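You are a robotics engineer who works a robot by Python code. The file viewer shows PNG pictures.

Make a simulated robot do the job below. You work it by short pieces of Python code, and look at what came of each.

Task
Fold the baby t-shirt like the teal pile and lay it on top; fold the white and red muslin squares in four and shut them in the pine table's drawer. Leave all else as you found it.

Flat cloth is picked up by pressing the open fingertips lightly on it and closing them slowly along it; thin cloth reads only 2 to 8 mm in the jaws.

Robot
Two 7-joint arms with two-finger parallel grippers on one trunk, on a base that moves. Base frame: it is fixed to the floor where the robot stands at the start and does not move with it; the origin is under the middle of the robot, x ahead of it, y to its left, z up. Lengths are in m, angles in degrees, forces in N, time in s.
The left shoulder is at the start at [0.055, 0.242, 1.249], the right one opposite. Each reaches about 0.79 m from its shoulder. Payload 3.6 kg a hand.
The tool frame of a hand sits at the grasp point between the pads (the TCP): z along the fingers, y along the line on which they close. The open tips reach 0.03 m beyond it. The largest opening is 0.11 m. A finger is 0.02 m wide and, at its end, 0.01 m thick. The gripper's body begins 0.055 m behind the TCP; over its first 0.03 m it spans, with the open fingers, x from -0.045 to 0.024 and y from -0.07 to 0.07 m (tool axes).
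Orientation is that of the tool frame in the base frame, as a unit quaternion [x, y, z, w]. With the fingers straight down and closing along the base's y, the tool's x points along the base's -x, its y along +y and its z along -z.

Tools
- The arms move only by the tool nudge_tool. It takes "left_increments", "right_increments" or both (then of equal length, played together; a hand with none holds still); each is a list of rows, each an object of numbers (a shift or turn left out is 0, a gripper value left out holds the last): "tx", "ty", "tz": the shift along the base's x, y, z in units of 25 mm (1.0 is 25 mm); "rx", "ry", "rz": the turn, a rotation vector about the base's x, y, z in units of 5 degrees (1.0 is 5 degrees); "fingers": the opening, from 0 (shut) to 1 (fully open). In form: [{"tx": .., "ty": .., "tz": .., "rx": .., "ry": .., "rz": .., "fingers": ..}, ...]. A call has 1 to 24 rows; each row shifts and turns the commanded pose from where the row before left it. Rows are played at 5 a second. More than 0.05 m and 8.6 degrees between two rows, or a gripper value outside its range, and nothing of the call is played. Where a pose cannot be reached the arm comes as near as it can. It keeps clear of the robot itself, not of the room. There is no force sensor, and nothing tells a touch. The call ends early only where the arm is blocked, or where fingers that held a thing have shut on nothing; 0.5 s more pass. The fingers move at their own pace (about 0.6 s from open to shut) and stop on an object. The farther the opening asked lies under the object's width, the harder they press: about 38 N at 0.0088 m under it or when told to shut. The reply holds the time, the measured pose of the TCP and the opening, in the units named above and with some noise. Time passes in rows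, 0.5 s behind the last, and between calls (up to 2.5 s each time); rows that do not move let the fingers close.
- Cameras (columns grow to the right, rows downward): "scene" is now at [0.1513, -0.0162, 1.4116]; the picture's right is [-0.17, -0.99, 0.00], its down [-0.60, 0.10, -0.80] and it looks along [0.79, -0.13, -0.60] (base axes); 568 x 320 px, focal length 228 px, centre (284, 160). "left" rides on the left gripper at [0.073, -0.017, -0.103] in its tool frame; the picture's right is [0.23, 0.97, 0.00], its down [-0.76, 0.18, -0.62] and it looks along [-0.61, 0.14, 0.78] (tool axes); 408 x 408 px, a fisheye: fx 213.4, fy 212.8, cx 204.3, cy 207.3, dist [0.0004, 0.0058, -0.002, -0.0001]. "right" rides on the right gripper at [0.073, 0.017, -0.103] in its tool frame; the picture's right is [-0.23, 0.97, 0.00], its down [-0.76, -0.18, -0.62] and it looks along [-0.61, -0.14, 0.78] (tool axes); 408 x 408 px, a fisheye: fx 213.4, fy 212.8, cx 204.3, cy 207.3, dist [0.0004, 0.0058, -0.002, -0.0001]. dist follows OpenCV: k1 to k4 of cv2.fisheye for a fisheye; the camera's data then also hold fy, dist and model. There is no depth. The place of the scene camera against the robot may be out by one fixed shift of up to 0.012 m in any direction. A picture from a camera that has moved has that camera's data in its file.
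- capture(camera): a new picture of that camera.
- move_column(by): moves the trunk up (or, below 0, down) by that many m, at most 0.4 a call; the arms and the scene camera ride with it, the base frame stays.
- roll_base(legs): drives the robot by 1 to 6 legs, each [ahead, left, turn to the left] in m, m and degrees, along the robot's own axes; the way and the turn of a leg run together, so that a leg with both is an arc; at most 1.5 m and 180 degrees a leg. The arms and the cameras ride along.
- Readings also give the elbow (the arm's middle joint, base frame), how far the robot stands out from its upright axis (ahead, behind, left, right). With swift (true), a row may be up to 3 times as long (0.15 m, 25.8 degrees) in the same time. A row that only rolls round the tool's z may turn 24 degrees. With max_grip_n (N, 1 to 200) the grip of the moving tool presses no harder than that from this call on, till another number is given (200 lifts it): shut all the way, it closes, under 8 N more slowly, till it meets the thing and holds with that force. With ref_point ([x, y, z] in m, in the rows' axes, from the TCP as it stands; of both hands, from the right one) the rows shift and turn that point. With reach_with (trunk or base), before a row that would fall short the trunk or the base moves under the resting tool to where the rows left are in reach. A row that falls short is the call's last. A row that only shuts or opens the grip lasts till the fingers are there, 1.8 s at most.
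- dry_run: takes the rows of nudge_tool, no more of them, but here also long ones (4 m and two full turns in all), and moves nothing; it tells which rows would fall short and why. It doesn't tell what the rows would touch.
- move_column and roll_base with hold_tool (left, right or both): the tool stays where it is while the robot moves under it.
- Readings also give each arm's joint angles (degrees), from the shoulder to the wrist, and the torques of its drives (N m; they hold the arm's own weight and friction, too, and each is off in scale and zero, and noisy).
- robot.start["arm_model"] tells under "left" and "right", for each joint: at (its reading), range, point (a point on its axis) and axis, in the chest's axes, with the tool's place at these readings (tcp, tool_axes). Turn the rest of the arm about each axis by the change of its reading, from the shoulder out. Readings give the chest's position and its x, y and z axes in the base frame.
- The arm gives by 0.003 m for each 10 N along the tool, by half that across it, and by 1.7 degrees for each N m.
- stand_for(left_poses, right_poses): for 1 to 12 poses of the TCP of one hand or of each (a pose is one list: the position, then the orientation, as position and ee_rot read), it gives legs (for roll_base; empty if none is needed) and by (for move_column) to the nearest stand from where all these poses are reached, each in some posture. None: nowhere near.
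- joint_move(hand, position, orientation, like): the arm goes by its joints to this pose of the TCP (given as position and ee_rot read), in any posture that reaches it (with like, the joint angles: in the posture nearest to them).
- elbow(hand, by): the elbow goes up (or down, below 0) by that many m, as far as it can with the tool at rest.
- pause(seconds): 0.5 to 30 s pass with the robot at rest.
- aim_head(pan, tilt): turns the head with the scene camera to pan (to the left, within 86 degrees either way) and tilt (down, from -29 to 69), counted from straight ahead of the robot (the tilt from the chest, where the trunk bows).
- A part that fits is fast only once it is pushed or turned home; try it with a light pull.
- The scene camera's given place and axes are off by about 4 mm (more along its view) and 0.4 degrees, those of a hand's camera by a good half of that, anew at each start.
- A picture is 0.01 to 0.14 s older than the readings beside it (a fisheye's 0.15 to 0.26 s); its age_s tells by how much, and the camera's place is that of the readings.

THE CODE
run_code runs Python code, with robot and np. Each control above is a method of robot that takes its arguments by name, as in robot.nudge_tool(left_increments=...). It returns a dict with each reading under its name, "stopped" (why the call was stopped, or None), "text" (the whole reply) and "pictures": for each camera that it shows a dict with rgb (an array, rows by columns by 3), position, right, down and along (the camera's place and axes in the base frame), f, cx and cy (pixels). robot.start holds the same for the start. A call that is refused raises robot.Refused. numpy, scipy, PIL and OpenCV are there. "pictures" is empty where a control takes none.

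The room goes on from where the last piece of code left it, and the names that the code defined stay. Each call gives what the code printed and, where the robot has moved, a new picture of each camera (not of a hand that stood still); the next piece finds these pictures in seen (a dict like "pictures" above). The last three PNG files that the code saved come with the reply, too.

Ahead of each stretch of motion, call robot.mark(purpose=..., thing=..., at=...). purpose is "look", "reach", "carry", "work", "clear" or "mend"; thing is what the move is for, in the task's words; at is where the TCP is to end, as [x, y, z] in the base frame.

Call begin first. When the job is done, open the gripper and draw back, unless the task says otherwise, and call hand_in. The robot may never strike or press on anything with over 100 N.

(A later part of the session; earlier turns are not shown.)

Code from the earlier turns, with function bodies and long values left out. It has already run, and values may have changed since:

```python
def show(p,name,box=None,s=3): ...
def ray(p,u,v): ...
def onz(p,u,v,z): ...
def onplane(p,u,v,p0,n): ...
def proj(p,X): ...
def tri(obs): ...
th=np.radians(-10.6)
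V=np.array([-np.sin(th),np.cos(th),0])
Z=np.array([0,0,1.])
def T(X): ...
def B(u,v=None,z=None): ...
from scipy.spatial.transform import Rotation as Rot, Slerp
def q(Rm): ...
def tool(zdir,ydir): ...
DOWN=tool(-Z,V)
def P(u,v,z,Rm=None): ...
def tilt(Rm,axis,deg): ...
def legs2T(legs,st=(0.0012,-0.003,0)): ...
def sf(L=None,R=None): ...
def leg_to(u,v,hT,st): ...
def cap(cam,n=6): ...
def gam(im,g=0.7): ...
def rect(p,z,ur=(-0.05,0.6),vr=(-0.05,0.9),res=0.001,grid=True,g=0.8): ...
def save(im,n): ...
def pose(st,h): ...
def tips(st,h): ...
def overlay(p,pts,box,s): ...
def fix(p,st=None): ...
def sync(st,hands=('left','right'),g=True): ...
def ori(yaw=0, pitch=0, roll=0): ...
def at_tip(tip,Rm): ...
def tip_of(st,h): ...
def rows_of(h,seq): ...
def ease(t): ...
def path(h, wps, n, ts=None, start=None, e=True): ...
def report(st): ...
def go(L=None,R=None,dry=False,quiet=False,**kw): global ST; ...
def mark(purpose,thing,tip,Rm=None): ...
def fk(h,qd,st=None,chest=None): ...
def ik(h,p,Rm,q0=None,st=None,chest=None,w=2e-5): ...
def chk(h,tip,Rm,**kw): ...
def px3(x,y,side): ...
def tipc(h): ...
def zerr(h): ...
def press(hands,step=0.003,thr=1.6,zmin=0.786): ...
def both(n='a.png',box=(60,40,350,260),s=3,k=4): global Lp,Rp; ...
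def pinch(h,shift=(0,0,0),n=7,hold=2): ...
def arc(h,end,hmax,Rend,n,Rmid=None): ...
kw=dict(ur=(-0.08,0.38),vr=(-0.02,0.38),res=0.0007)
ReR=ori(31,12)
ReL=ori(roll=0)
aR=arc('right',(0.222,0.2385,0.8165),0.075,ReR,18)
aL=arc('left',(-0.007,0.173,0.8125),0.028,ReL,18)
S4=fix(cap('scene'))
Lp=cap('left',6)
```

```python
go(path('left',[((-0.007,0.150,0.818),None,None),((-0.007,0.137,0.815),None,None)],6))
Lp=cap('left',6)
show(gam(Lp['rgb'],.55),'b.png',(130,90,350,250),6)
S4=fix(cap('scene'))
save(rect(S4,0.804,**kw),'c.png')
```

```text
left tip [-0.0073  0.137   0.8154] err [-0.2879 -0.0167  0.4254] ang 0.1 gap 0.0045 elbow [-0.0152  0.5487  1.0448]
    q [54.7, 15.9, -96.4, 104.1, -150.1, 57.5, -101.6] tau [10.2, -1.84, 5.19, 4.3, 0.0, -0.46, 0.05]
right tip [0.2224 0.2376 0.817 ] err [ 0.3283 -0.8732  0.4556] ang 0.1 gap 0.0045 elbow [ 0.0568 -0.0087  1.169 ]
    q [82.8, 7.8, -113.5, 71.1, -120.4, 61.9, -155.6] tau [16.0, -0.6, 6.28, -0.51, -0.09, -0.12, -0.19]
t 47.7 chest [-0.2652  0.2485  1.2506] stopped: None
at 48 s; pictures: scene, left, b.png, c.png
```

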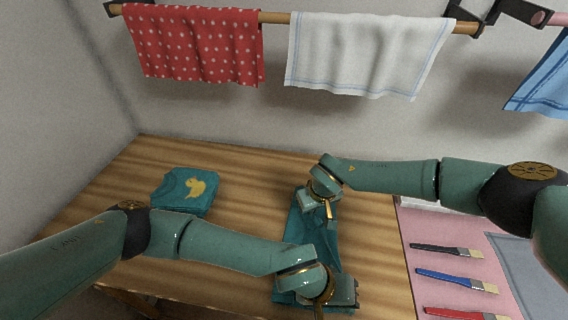

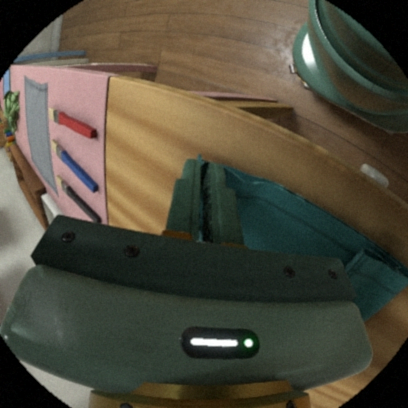

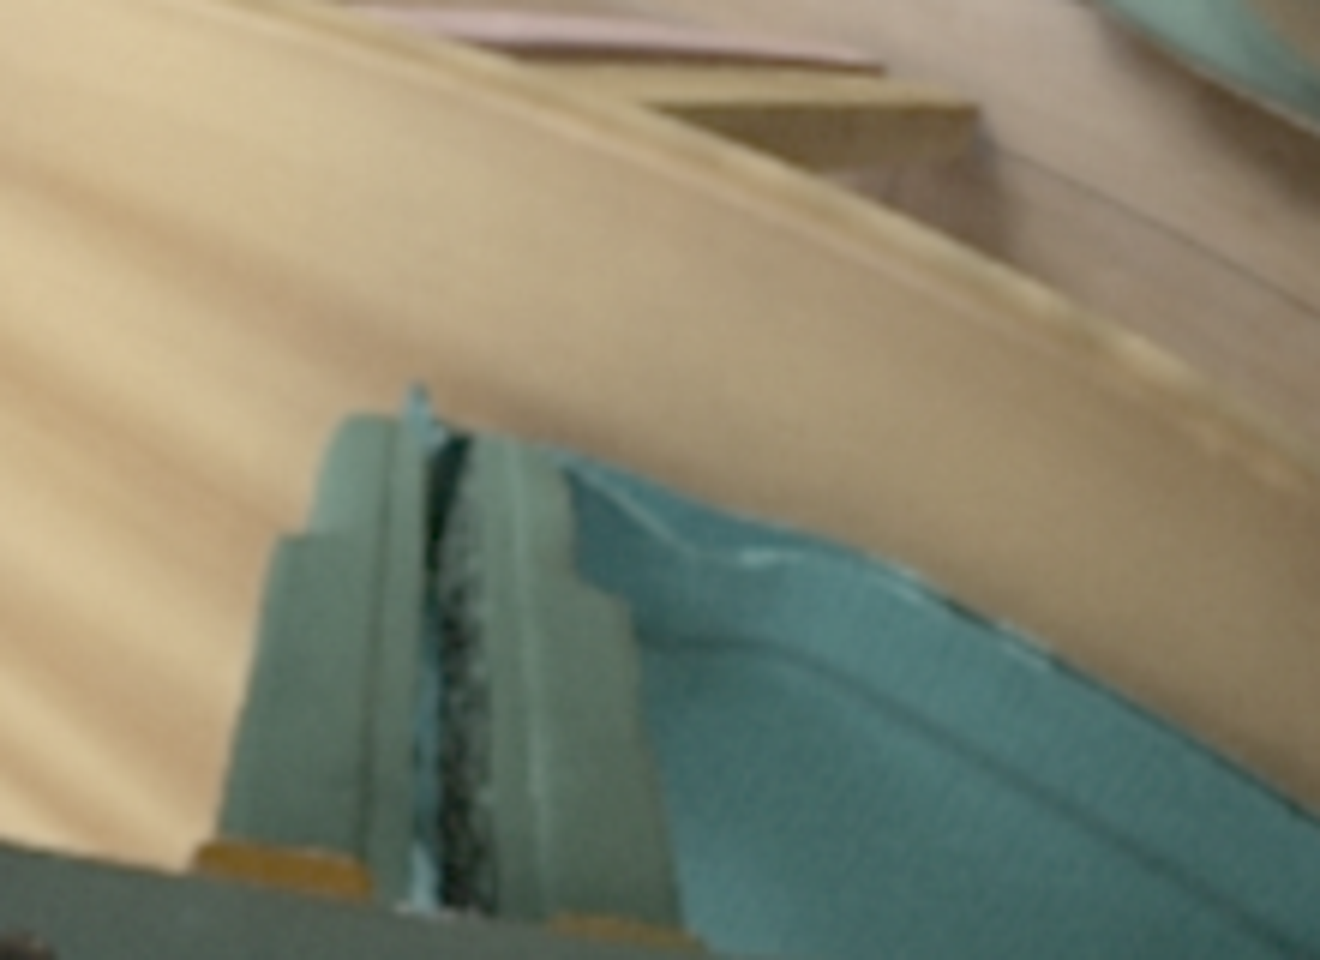

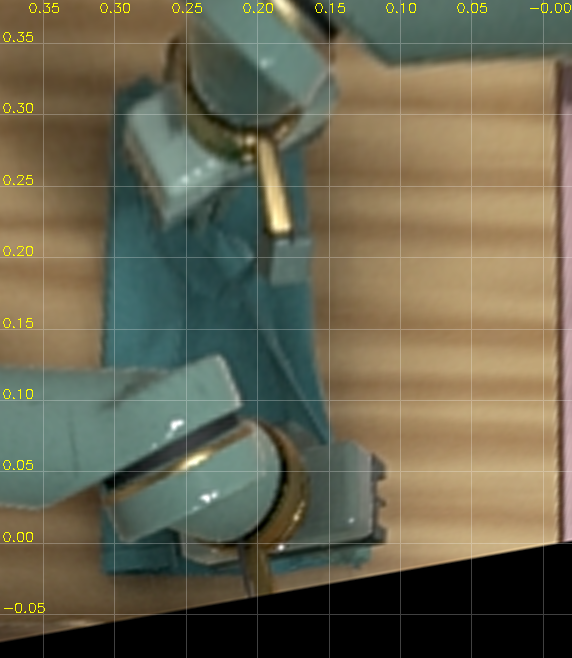

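```python
go(path('left',[((-0.008,0.147,0.818),None,None),((-0.008,0.163,0.8145),None,None)],6))
Lp=cap('left',6)
show(gam(Lp['rgb'],.55),'b.png',(130,90,350,250),6)
S4=fix(cap('scene'))
save(np.hstack([rect(S4,0.804,**kw),rect(Lp,0.804,**kw)]),'c.png')
```

```text
left tip [-0.0081  0.1627  0.8153] err [-0.1268 -0.3327  0.8254] ang 0.2 gap 0.0045 elbow [-0.0198  0.5732  1.0489]
    q [54.8, 20.6, -96.8, 107.7, -149.8, 56.5, -102.0] tau [10.16, -0.54, 4.96, 4.4, 0.0, -0.5, 0.04]
right tip [0.2225 0.2376 0.817 ] err [ 0.4266 -0.8548  0.4556] ang 0.1 gap 0.0045 elbow [ 0.0568 -0.0087  1.169 ]
    q [82.8, 7.8, -113.5, 71.1, -120.4, 61.9, -155.6] tau [15.89, -0.53, 6.2, -0.4, -0.05, -0.07, -0.16]
t 49.2 chest [-0.2653  0.2487  1.2507] stopped: None
at 49 s; pictures: scene, left, b.png, c.png
```

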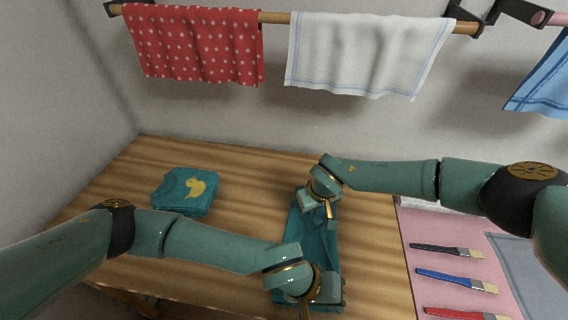

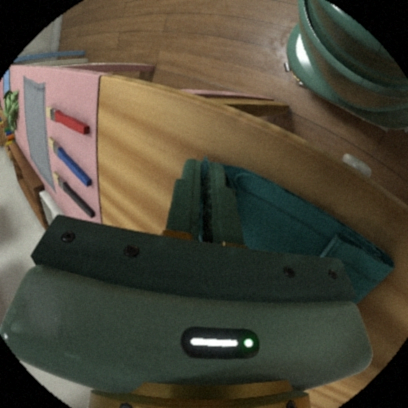

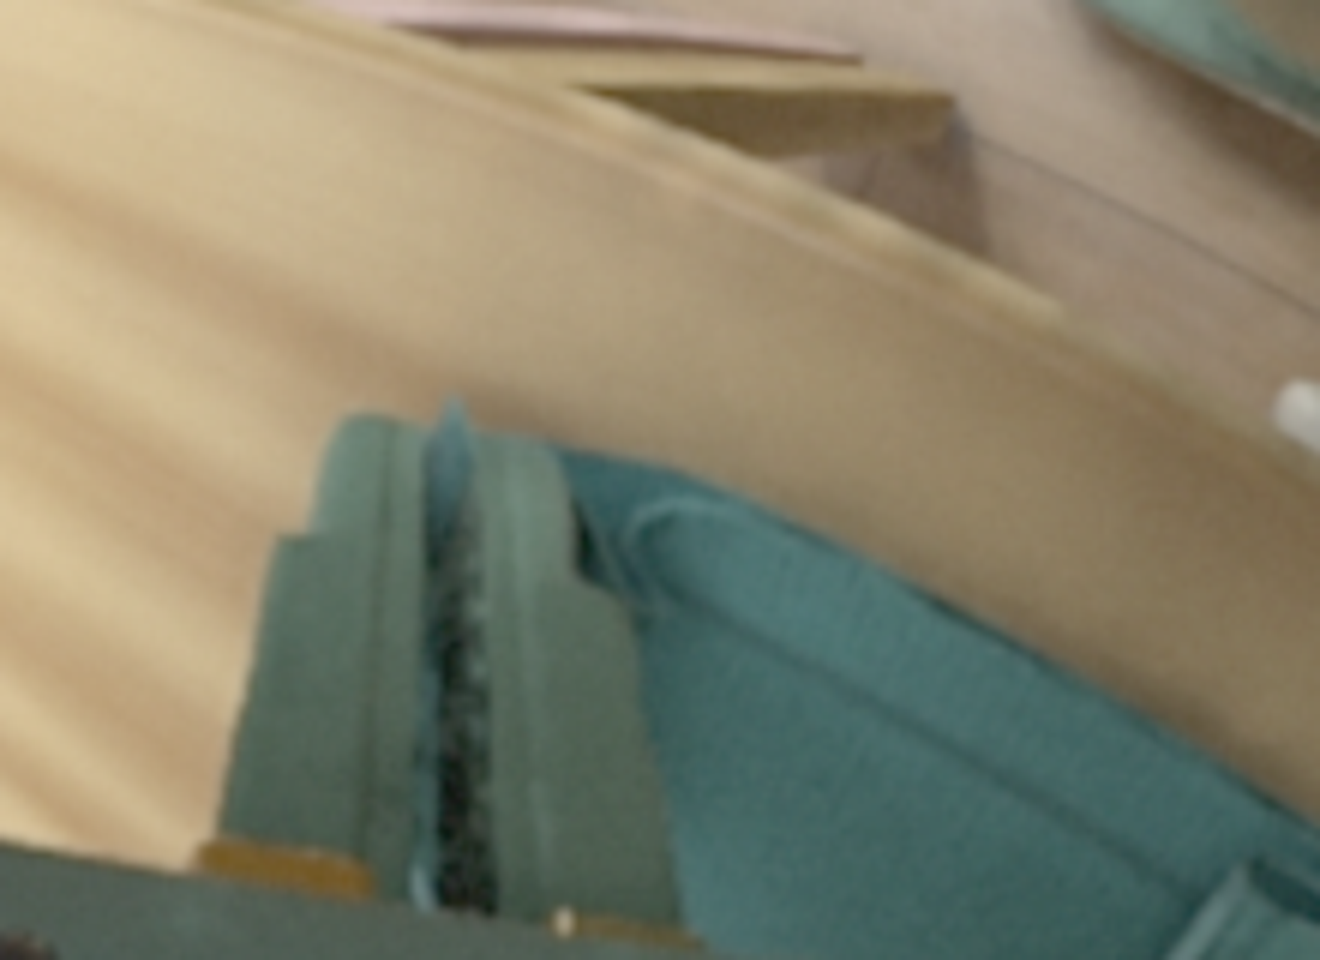

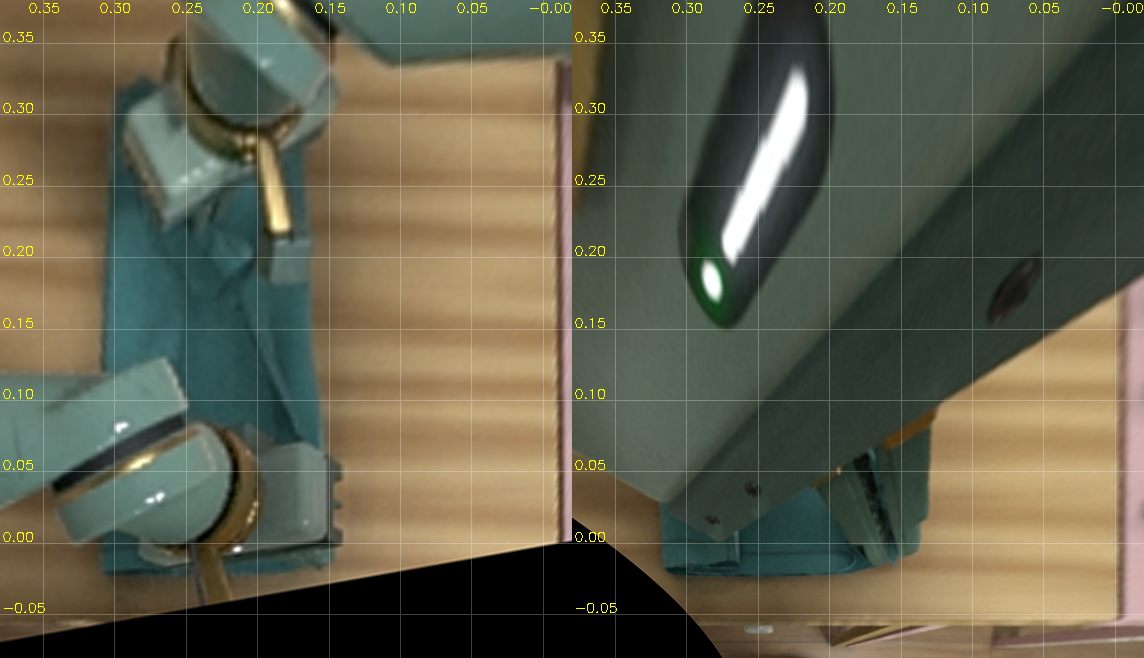

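```python
nM=np.array([-0.515,0.857,0]); pR=tipc('right')
sR=path('right',[(pR+[0,0,0],None,0.0),(pR+0.013*nM+[-.003,-.002,-0.001],None,0.034/.11),(pR+0.045*nM+[-.004,-.003,-0.002],None,None),(pR+0.072*nM+[-.004,-.003,-0.0015],None,None)],18,ts=[.14,.42,.75,1],e=False)
sL=path('left',[((-0.007,0.172,0.8145),ori(roll=-30),0.0),((-0.005,0.184,0.8135),ori(roll=-3),0.032/.11),((-0.003,0.21,0.812),DOWN,None),((-0.003,0.232,0.813),DOWN,None)],18,ts=[.14,.46,.75,1],e=False)
go(sL,sR,dry=True)
mark("work","the baby t-shirt's right side",pR+0.072*nM,ReR)
go(sL,sR)
both(box=(20,20,390,260),s=2)
S4=fix(cap('scene'))
save(np.hstack([rect(Lp,0.806,**kw),rect(Rp,0.806,**kw),rect(S4,0.806,**kw)]),'c.png')
```

```text
dry: every row is in reach | max step [(5, np.float64(4.7)), (6, np.float64(0.0))]
left tip [-0.003   0.2323  0.8137] err [0.1127 0.3336 0.7   ] ang 0.3 gap 0.0307 elbow [0.0373 0.5066 1.117 ]
    q [72.4, 8.0, -108.9, 104.3, -145.1, 90.5, -103.0] tau [11.64, -1.02, 5.14, 2.5, -0.05, -0.1, -0.05]
right tip [0.181  0.2968 0.8148] err [-0.0055 -0.2835 -0.2444] ang 0.2 gap 0.0336 elbow [0.0548 0.0326 1.1651]
    q [82.2, 0.3, -114.7, 72.7, -124.6, 64.4, -145.8] tau [15.11, -0.89, 6.39, -0.25, -0.01, -0.05, -0.16]
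t 53.2 chest [-0.2652  0.2485  1.2506] stopped: None
at 53 s; pictures: scene, right, left, a.png, c.png
```

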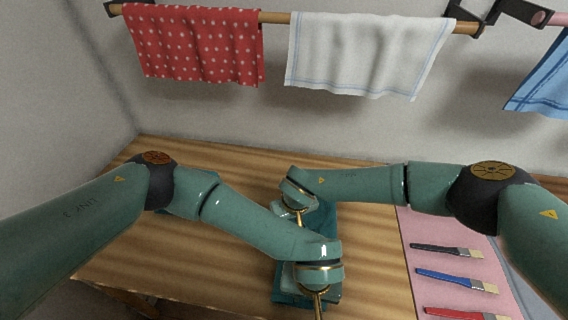

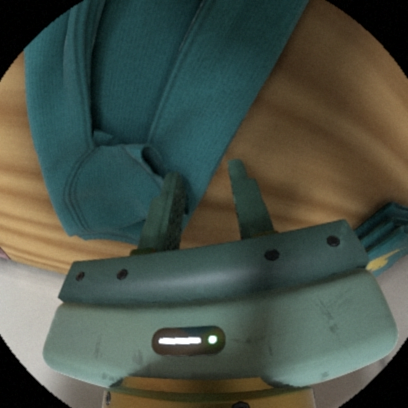

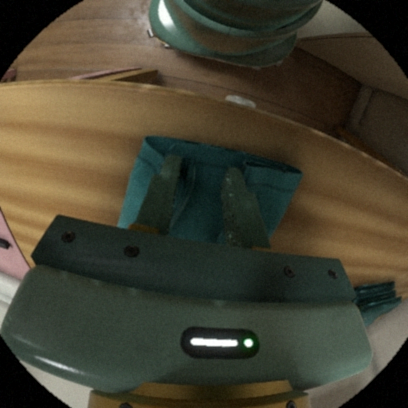

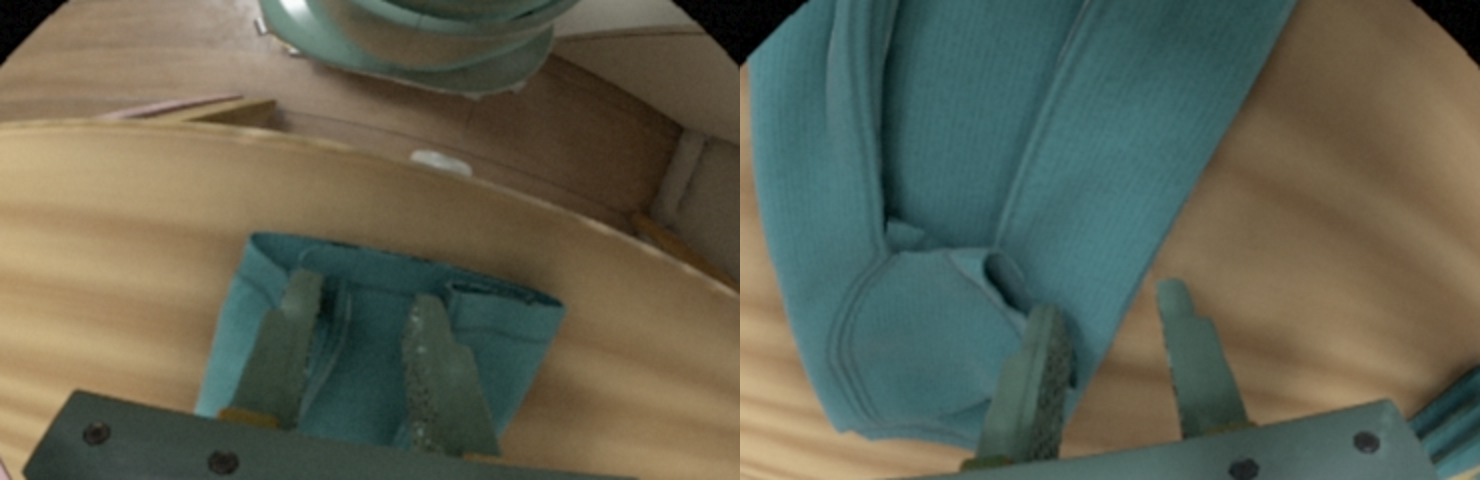

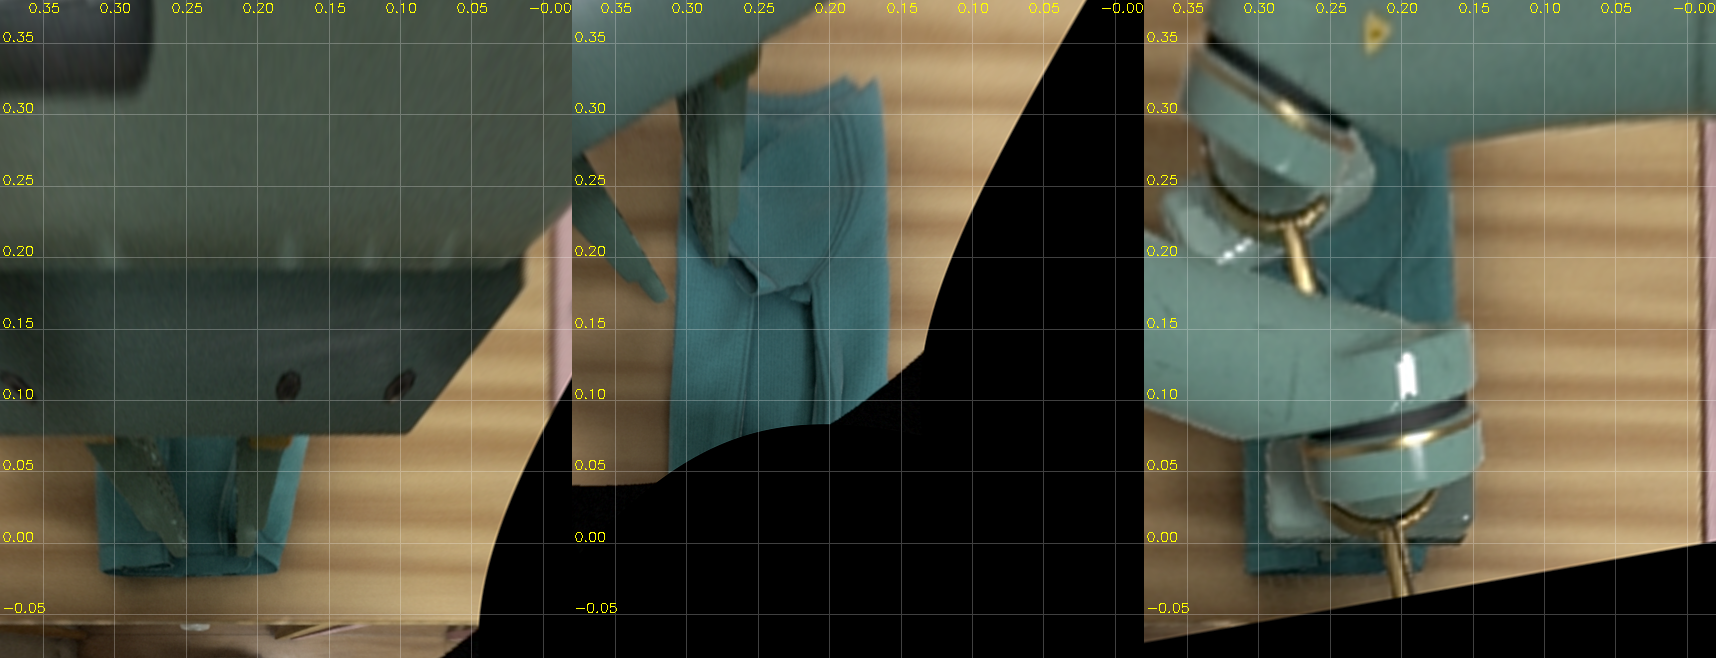

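```python
Lp=cap('left',8)
show(gam(Lp['rgb'],.5),'b.png',(110,120,310,240),8)
```

```text
at 53 s; pictures: b.png
```

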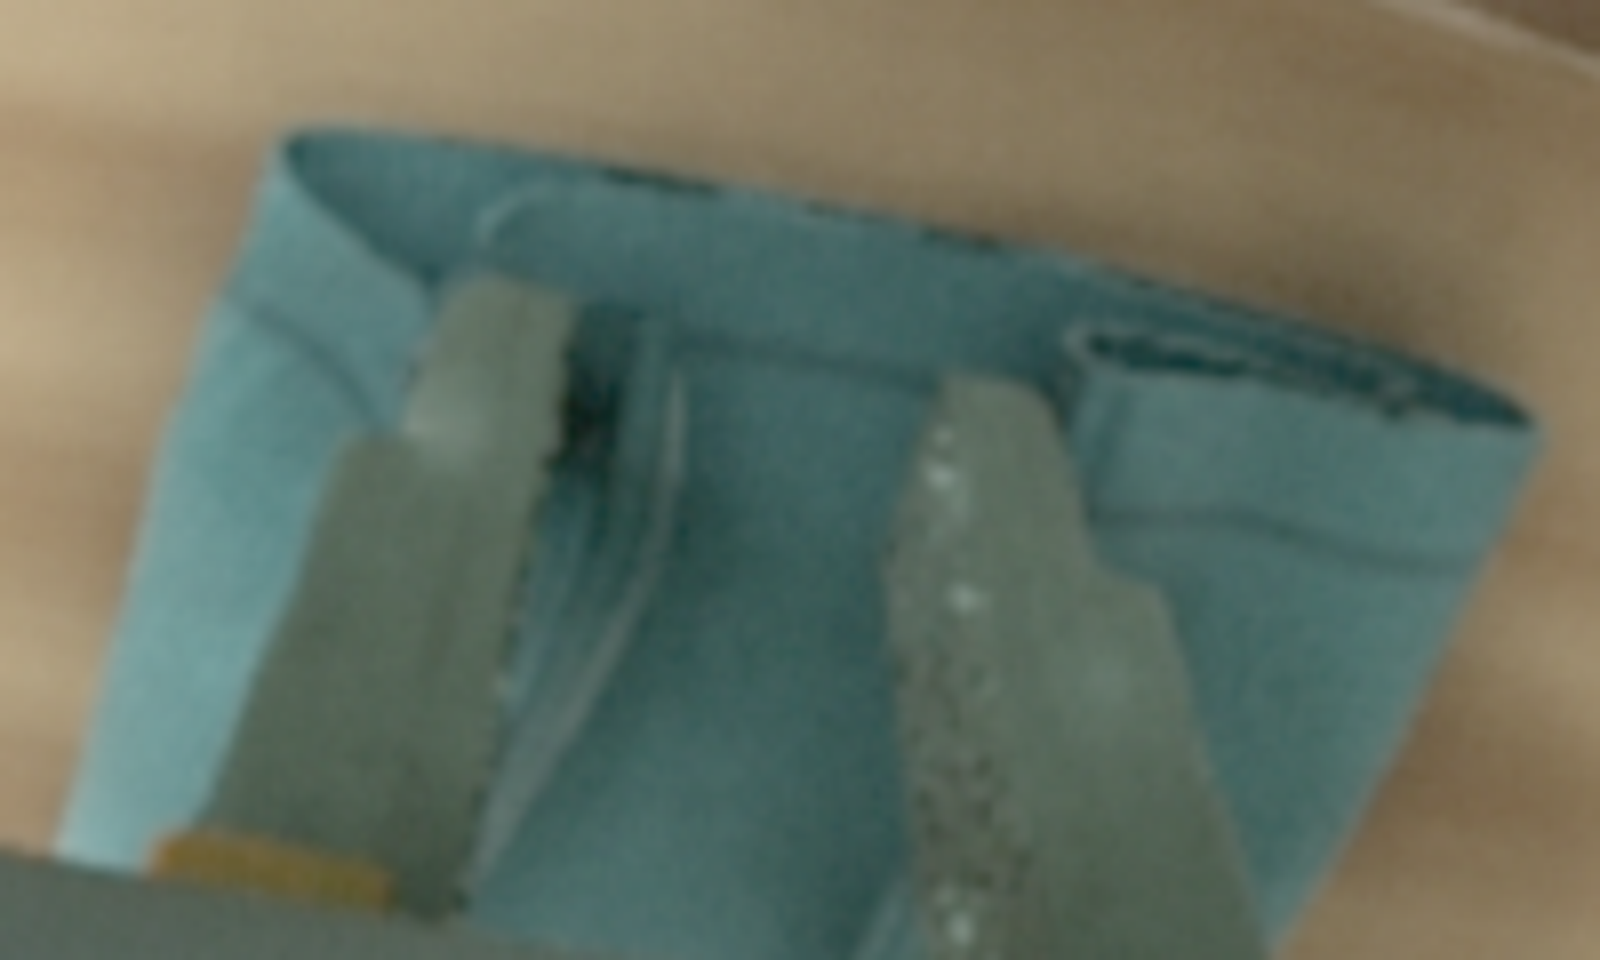

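```python
mark("clear","the baby t-shirt",(0.0,0.225,0.86))
go(path('left',[((-0.003,0.229,0.83),None,None),((0.0,0.225,0.86),None,None)],10),
   path('right',[((0.183,0.295,0.845),None,None),((0.2,0.2,0.875),ori(10,10),None),((0.22,0.10,0.88),ori(-15,8),None)],10))
Lp=cap('left',8); Rp=cap('right',6); S4=fix(cap('scene'))
show(gam(Lp['rgb'],.5),'b.png',(110,90,310,240),8)
save(np.hstack([rect(Lp,0.806,**kw),rect(Rp,0.806,**kw),rect(S4,0.806,**kw)]),'c.png')
```

```text
left tip [-0.0004  0.2255  0.8606] err [-0.3035  0.5939  0.6   ] ang 0.3 gap 0.0307 elbow [0.0489 0.5047 1.1429]
    q [77.3, 7.7, -105.1, 108.6, -141.8, 95.7, -103.5] tau [12.45, -0.13, 5.99, 1.96, -0.03, -0.07, 0.04]
right tip [0.2202 0.0996 0.8807] err [ 0.3178 -0.478   0.692 ] ang 0.3 gap 0.0336 elbow [ 0.0422 -0.112   1.2149]
    q [91.2, 27.4, -111.4, 88.1, -123.3, 76.7, -120.9] tau [15.85, -0.25, 6.59, -0.51, -0.04, 0.08, -0.2]
t 55.7 chest [-0.2653  0.2486  1.2496] stopped: None
at 56 s; pictures: scene, right, left, b.png, c.png
```

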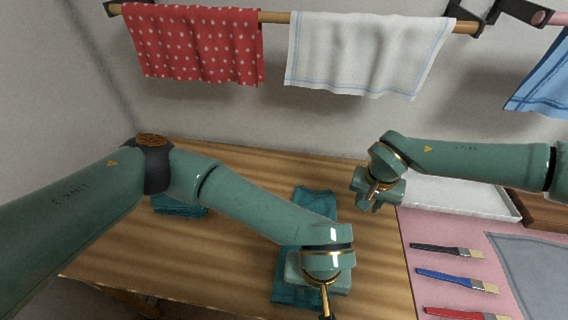

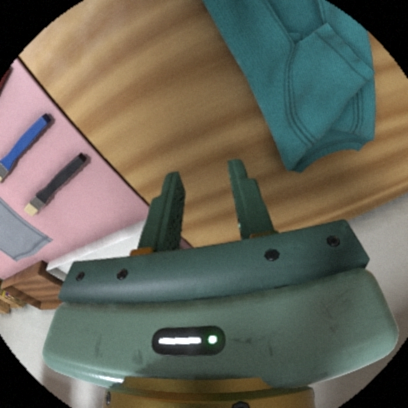

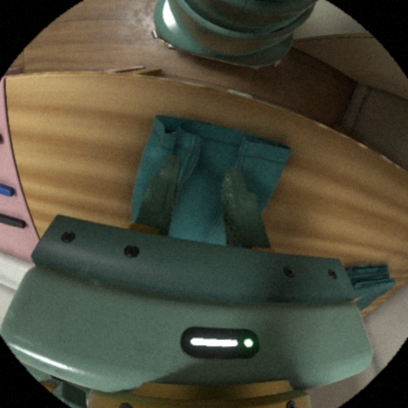

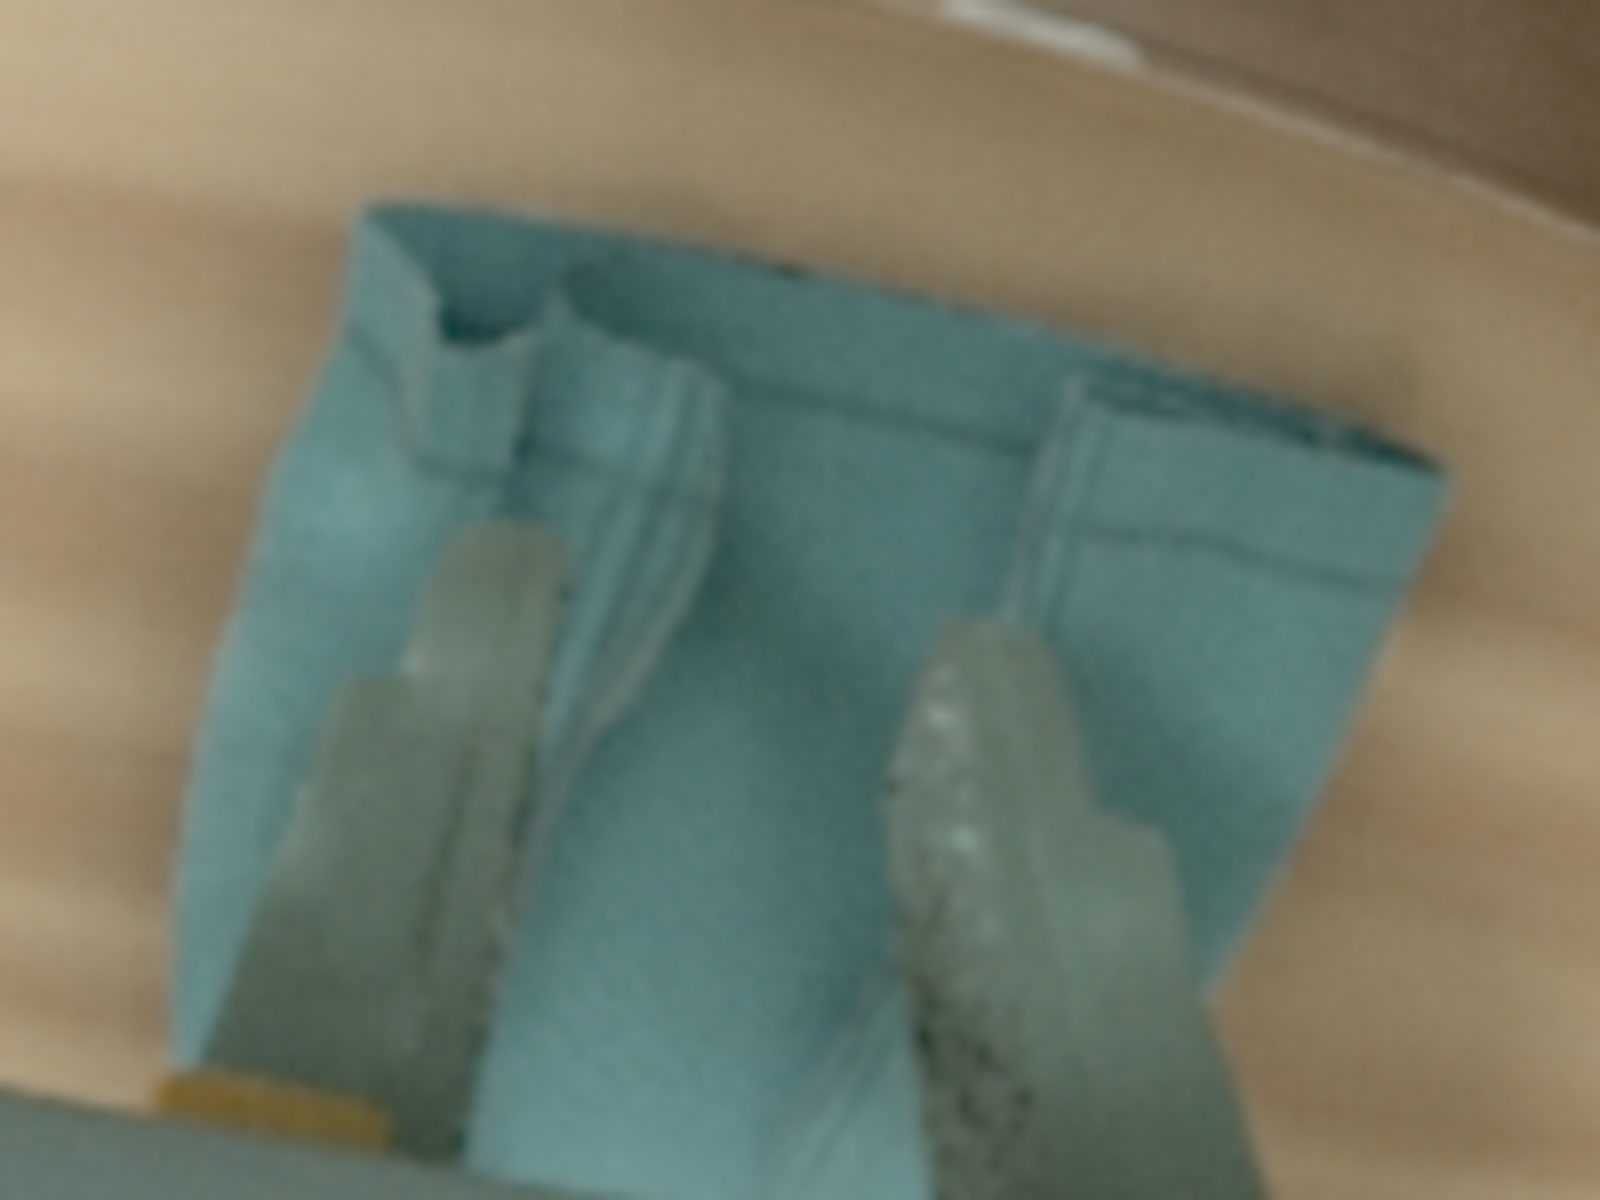

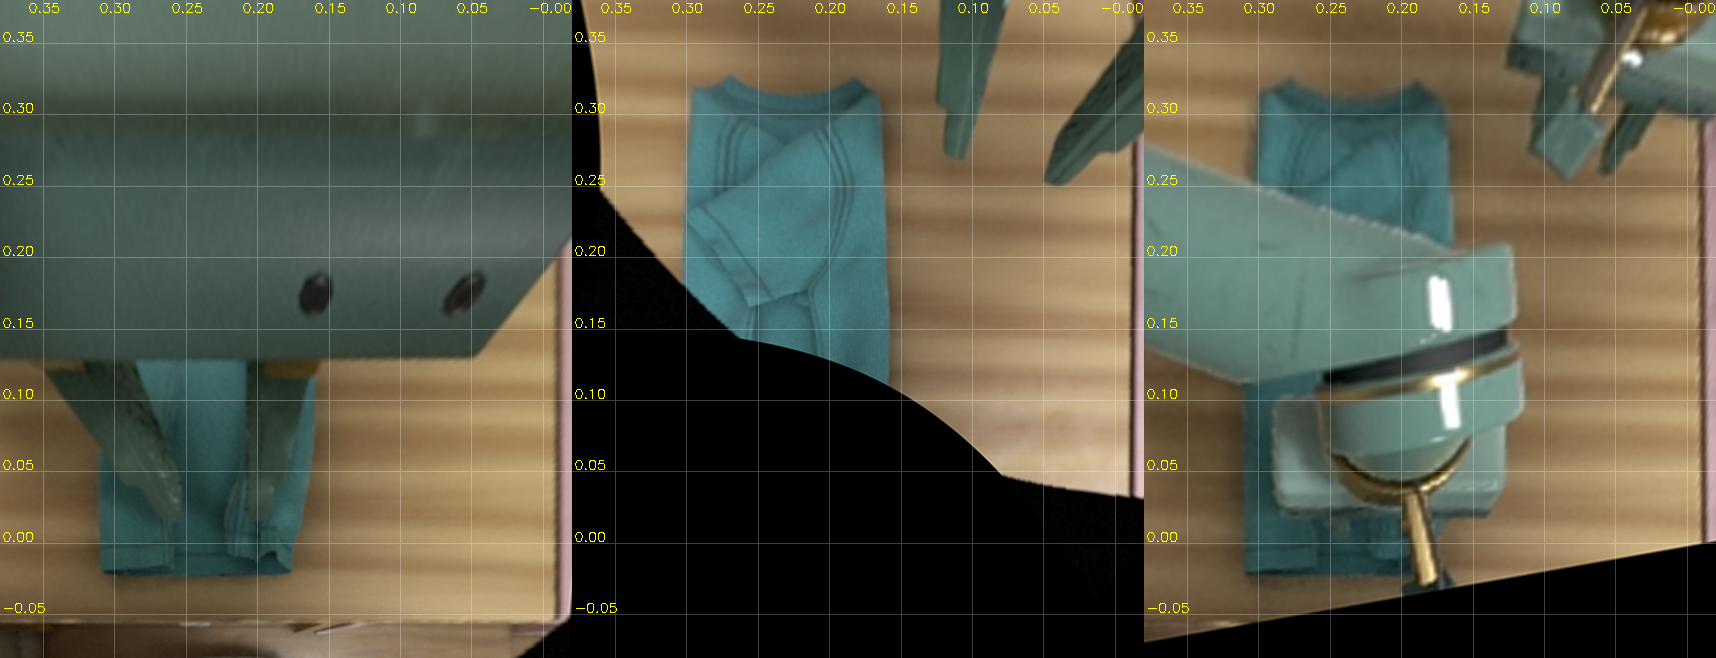

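```python
mark("reach","the baby t-shirt's shoulders",(0.22,0.10,0.88))
ST=robot.move_column(by=-0.15,hold_tool='both'); print(ST['text']); report(ST)
```

```text
time_s: 57.4
left_position: [0.9977, 0.0834, 0.8913]
left_ee_rot: [0.091, 0.996, -0.002, -0.003]
left_finger_gap: 0.0307
left_joint angles: [86.3, 7.5, -99.5, 117.3, -138.2, 103.6, -101.0]
left_joint torques: [11.54, -0.49, 6.01, 1.16, -0.04, -0.14, -0.06]
left_elbow: [1.1259, 0.342, 1.11]
left hand out of reach, approached as far as the arm can: row 1
right_position: [1.1884, -0.0794, 0.9108]
right_ee_rot: [0.222, 0.973, -0.015, 0.066]
right_finger_gap: 0.0336
right_joint angles: [101.4, 31.6, -108.6, 98.1, -122.7, 85.0, -120.8]
right_joint torques: [14.28, -0.55, 7.34, -1.06, 0.04, 0.02, -0.24]
right_elbow: [0.9852, -0.2791, 1.1849]
trunk travel left (down, up): [-0.297, 0.467]
robot x, y, heading: [0.7085, 0.1635, -10.5]
stands out: [0.56, 0.31, 0.32, 0.45]
chest position: [0.761, 0.1516, 1.1834]
chest axes: [[0.9719, -0.1808, -0.1505], [0.1829, 0.9831, 0.0], [0.148, -0.0276, 0.9886]]
head pan, tilt: [10.0, 45.1]
left tip [-0.0009  0.225   0.8613] err [-0.7214  0.1087  1.3   ] ang 0.4 gap 0.0307 elbow [0.0777 0.5029 1.11  ]
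    q [86.3, 7.5, -99.5, 117.3, -138.2, 103.6, -101.0] tau [11.54, -0.49, 6.01, 1.16, -0.04, -0.14, -0.06]
right tip [0.2206 0.0991 0.8811] err [ 0.7046 -0.9143  1.092 ] ang 0.3 gap 0.0336 elbow [ 0.0537 -0.1335  1.1849]
    q [101.4, 31.6, -108.6, 98.1, -122.7, 85.0, -120.8] tau [14.28, -0.55, 7.34, -1.06, 0.04, 0.02, -0.24]
t 57.4 chest [-0.2459  0.2486  1.1834] stopped: None
at 57 s; pictures: scene
```

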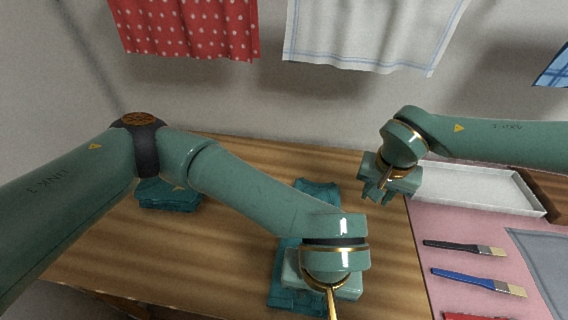

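```python
def chest_at(dz,u=-0.2997,v=0.2506,hd=0.1):
    # dz: trunk height against the start
    a=np.radians(5.55+(-dz)*46.3); x=0.364*np.sin(a)
    Rz=Rot.from_rotvec([0,0,th+np.radians(hd)]).as_matrix()
    return B(u,v,0)+Rz@np.array([x,-0.002,1.2507+dz]),Rz@Rot.from_rotvec([0,a,0]).as_matrix()
def pair(ang,a=22,lean=0):
    # ang: turn of the pair's line (0: left hand toward +v); a: outward tilt; lean>0: fingers point ahead of the pair
    RL=tilt(tilt(ori(90,-a),V,-lean),Z,ang); RR=tilt(tilt(ori(-90,-a),V,-lean),Z,ang); return RL,RR
qL0=[75,25,-100,70,-126,80,-60]; qR0=[75,25,-100,70,-126,80,-60]
for dz in (-0.067,-0.15):
    ch=chest_at(dz); print('dz',dz,T(ch[0]))
    for u,z,ln in ((0.31,0.8,0),(0.15,0.87,15),(0.0,0.82,25),(0.0,0.82,0),(-0.05,0.82,0),(0.14,0.8,0)):
        RL,RR=pair(0,22,ln)
        chk('left',(u,0.29,z),RL,chest=ch,q0=qL0); chk('right',(u,0.18,z),RR,chest=ch,q0=qR0)
```

```text
dz -0.067 [-0.2449  0.2487  1.1837]
left [0.31 0.29 0.8 ] err 0mm [  78.    9.  -83.   45. -109.   78.  -82.] elb [0.07 0.51 1.07] wr [0.31 0.37 1.  ]
right [0.31 0.18 0.8 ] err 0mm [  78.   14.  -83.   49. -109.   78.  -83.] elb [ 0.07 -0.04  1.07] wr [0.31 0.1  1.  ]
left [0.15 0.29 0.87] err 0mm [  76.   36.  -86.  117. -144.   78.  -32.] elb [0.02 0.65 1.08] wr [0.1  0.37 1.07]
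right [0.15 0.18 0.87] err 0mm [  75.   41.  -86.  119. -142.   76.  -34.] elb [ 0.01 -0.18  1.08] wr [0.1  0.1  1.07]
left [0.   0.29 0.82] err 46mm [ 105.   15. -133.  137. -161.   66.   28.] elb [0.08 0.55 1.2 ] wr [-0.04  0.35  1.03]
right [0.   0.18 0.82] err 48mm [  91.   37. -122.  139. -161.   67.    2.] elb [ 0.03 -0.16  1.13] wr [-0.03  0.1   1.03]
left [0.   0.29 0.82] err 0mm [  64.   38.  -91.  132. -149.   82.  -21.] elb [-0.01  0.66  1.03] wr [0.   0.37 1.02]
right [0.   0.18 0.82] err 0mm [  64.   44.  -91.  134. -147.   80.  -23.] elb [-0.02 -0.19  1.04] wr [0.   0.1  1.02]
left [-0.05  0.29  0.82] err 0mm [  60.   38.  -93.  139. -160.   88.  -15.] elb [-0.02  0.66  1.02] wr [-0.05  0.37  1.02]
right [-0.05  0.18  0.82] err 3mm [  59.   44.  -92.  141. -157.   85.  -18.] elb [-0.04 -0.19  1.03] wr [-0.05  0.1   1.02]
left [0.14 0.29 0.8 ] err 0mm [  71.   32.  -88.  102. -128.   73.  -42.] elb [0.02 0.63 1.05] wr [0.14 0.37 1.  ]
right [0.14 0.18 0.8 ] err 0mm [  71.   37.  -88.  104. -126.   72.  -44.] elb [ 0.01 -0.16  1.06] wr [0.14 0.1  1.  ]
dz -0.15 [-0.2209  0.2487  1.1007]
left [0.31 0.29 0.8 ] err 0mm [  89.   19.  -83.   66. -112.   84.  -70.] elb [0.09 0.56 1.03] wr [0.31 0.37 1.  ]
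right [0.31 0.18 0.8 ] err 0mm [  88.   23.  -83.   69. -111.   84.  -72.] elb [ 0.09 -0.09  1.03] wr [0.31 0.1  1.  ]
left [0.15 0.29 0.87] err 0mm [  88.   37.  -81.  126. -138.   88.  -30.] elb [0.06 0.66 1.04] wr [0.1  0.37 1.07]
right [0.15 0.18 0.87] err 0mm [  88.   43.  -80.  129. -136.   86.  -33.] elb [ 0.04 -0.18  1.04] wr [0.1  0.1  1.07]
left [0.   0.29 0.82] err 58mm [  99.   19. -111.  141. -161.   91.    8.] elb [0.1  0.57 1.07] wr [-0.04  0.32  1.  ]
right [0.   0.18 0.82] err 73mm [  85.   31.  -99.  141. -161.   96.  -12.] elb [ 0.07 -0.13  1.01] wr [-0.01  0.15  1.  ]
left [0.   0.29 0.82] err 8mm [  81.   37.  -88.  141. -139.   90.  -14.] elb [0.05 0.65 1.  ] wr [0.01 0.37 1.02]
right [0.   0.18 0.82] err 18mm [  74.   42.  -80.  141. -138.   94.  -24.] elb [ 0.02 -0.18  0.98] wr [0.02 0.11 1.02]
left [-0.05  0.29  0.82] err 38mm [  87.   30.  -96.  141. -134.   86.   -5.] elb [0.07 0.62 1.02] wr [-0.01  0.34  1.02]
right [-0.05  0.18  0.82] err 50mm [  65.   36.  -74.  141. -143.  107.  -28.] elb [ 0.02 -0.15  0.94] wr [0.01 0.13 1.01]
left [0.14 0.29 0.8 ] err 0mm [  82.   35.  -84.  115. -126.   83.  -37.] elb [0.05 0.65 1.01] wr [0.14 0.37 1.  ]
right [0.14 0.18 0.8 ] err 0mm [  82.   41.  -84.  117. -125.   82.  -39.] elb [ 0.04 -0.17  1.01] wr [0.14 0.1  1.  ]
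at 57 s; pictures: none, as the robot has not moved
```

```python
RL,RR=pair(0,25,0); G=0.036/.11
sL=path('left',[((0.15,0.30,0.875),ori(45,-10),G),((0.28,0.285,0.85),ori(85,-24),G),((0.303,0.280,0.828),RL,G)],18,ts=[.45,.86,1])
sR=path('right',[((0.26,0.125,0.875),ori(-52,-10),G),((0.295,0.172,0.85),ori(-86,-24),G),((0.303,0.184,0.828),RR,G)],18,ts=[.45,.86,1])
go(sL,sR,dry=True)
```

```text
dry: every row is in reach | max step [(26, np.float64(7.6)), (11, np.float64(6.6))]
at 57 s; pictures: scene
```

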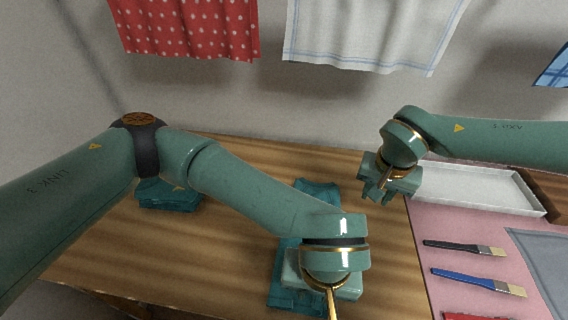

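```python
mark("reach","the baby t-shirt's shoulders",(0.303,0.28,0.803),RL)
go(sL,sR)
both(box=(20,0,390,260),s=2)
S4=fix(cap('scene'))
k3=dict(ur=(0.18,0.38),vr=(0.12,0.35),res=0.0004)
save(np.hstack([rect(Lp,0.805,**k3),rect(Rp,0.805,**k3),rect(S4,0.805,**k3)]),'c.png')
show(S4,'b.png',(200,100,440,320),5)
```

```text
left tip [0.3027 0.2797 0.8284] err [-0.218  -0.2919  0.4108] ang 0.2 gap 0.0368 elbow [0.059  0.5268 1.0591]
    q [73.8, 11.6, -69.4, 52.6, -122.4, 85.7, -81.6] tau [17.56, 0.3, 4.8, 2.9, 0.24, -0.15, 0.04]
right tip [0.3031 0.183  0.8281] err [ 0.2315 -0.934   0.1108] ang 0.2 gap 0.0365 elbow [ 0.0656 -0.063   1.091 ]
    q [81.4, 18.2, -87.4, 55.9, -101.7, 75.7, -79.7] tau [17.47, 0.86, 6.21, 0.91, 0.36, 0.08, -0.13]
t 61.6 chest [-0.2457  0.2486  1.183 ] stopped: None
at 62 s; pictures: scene, right, left, a.png, c.png, b.png
```

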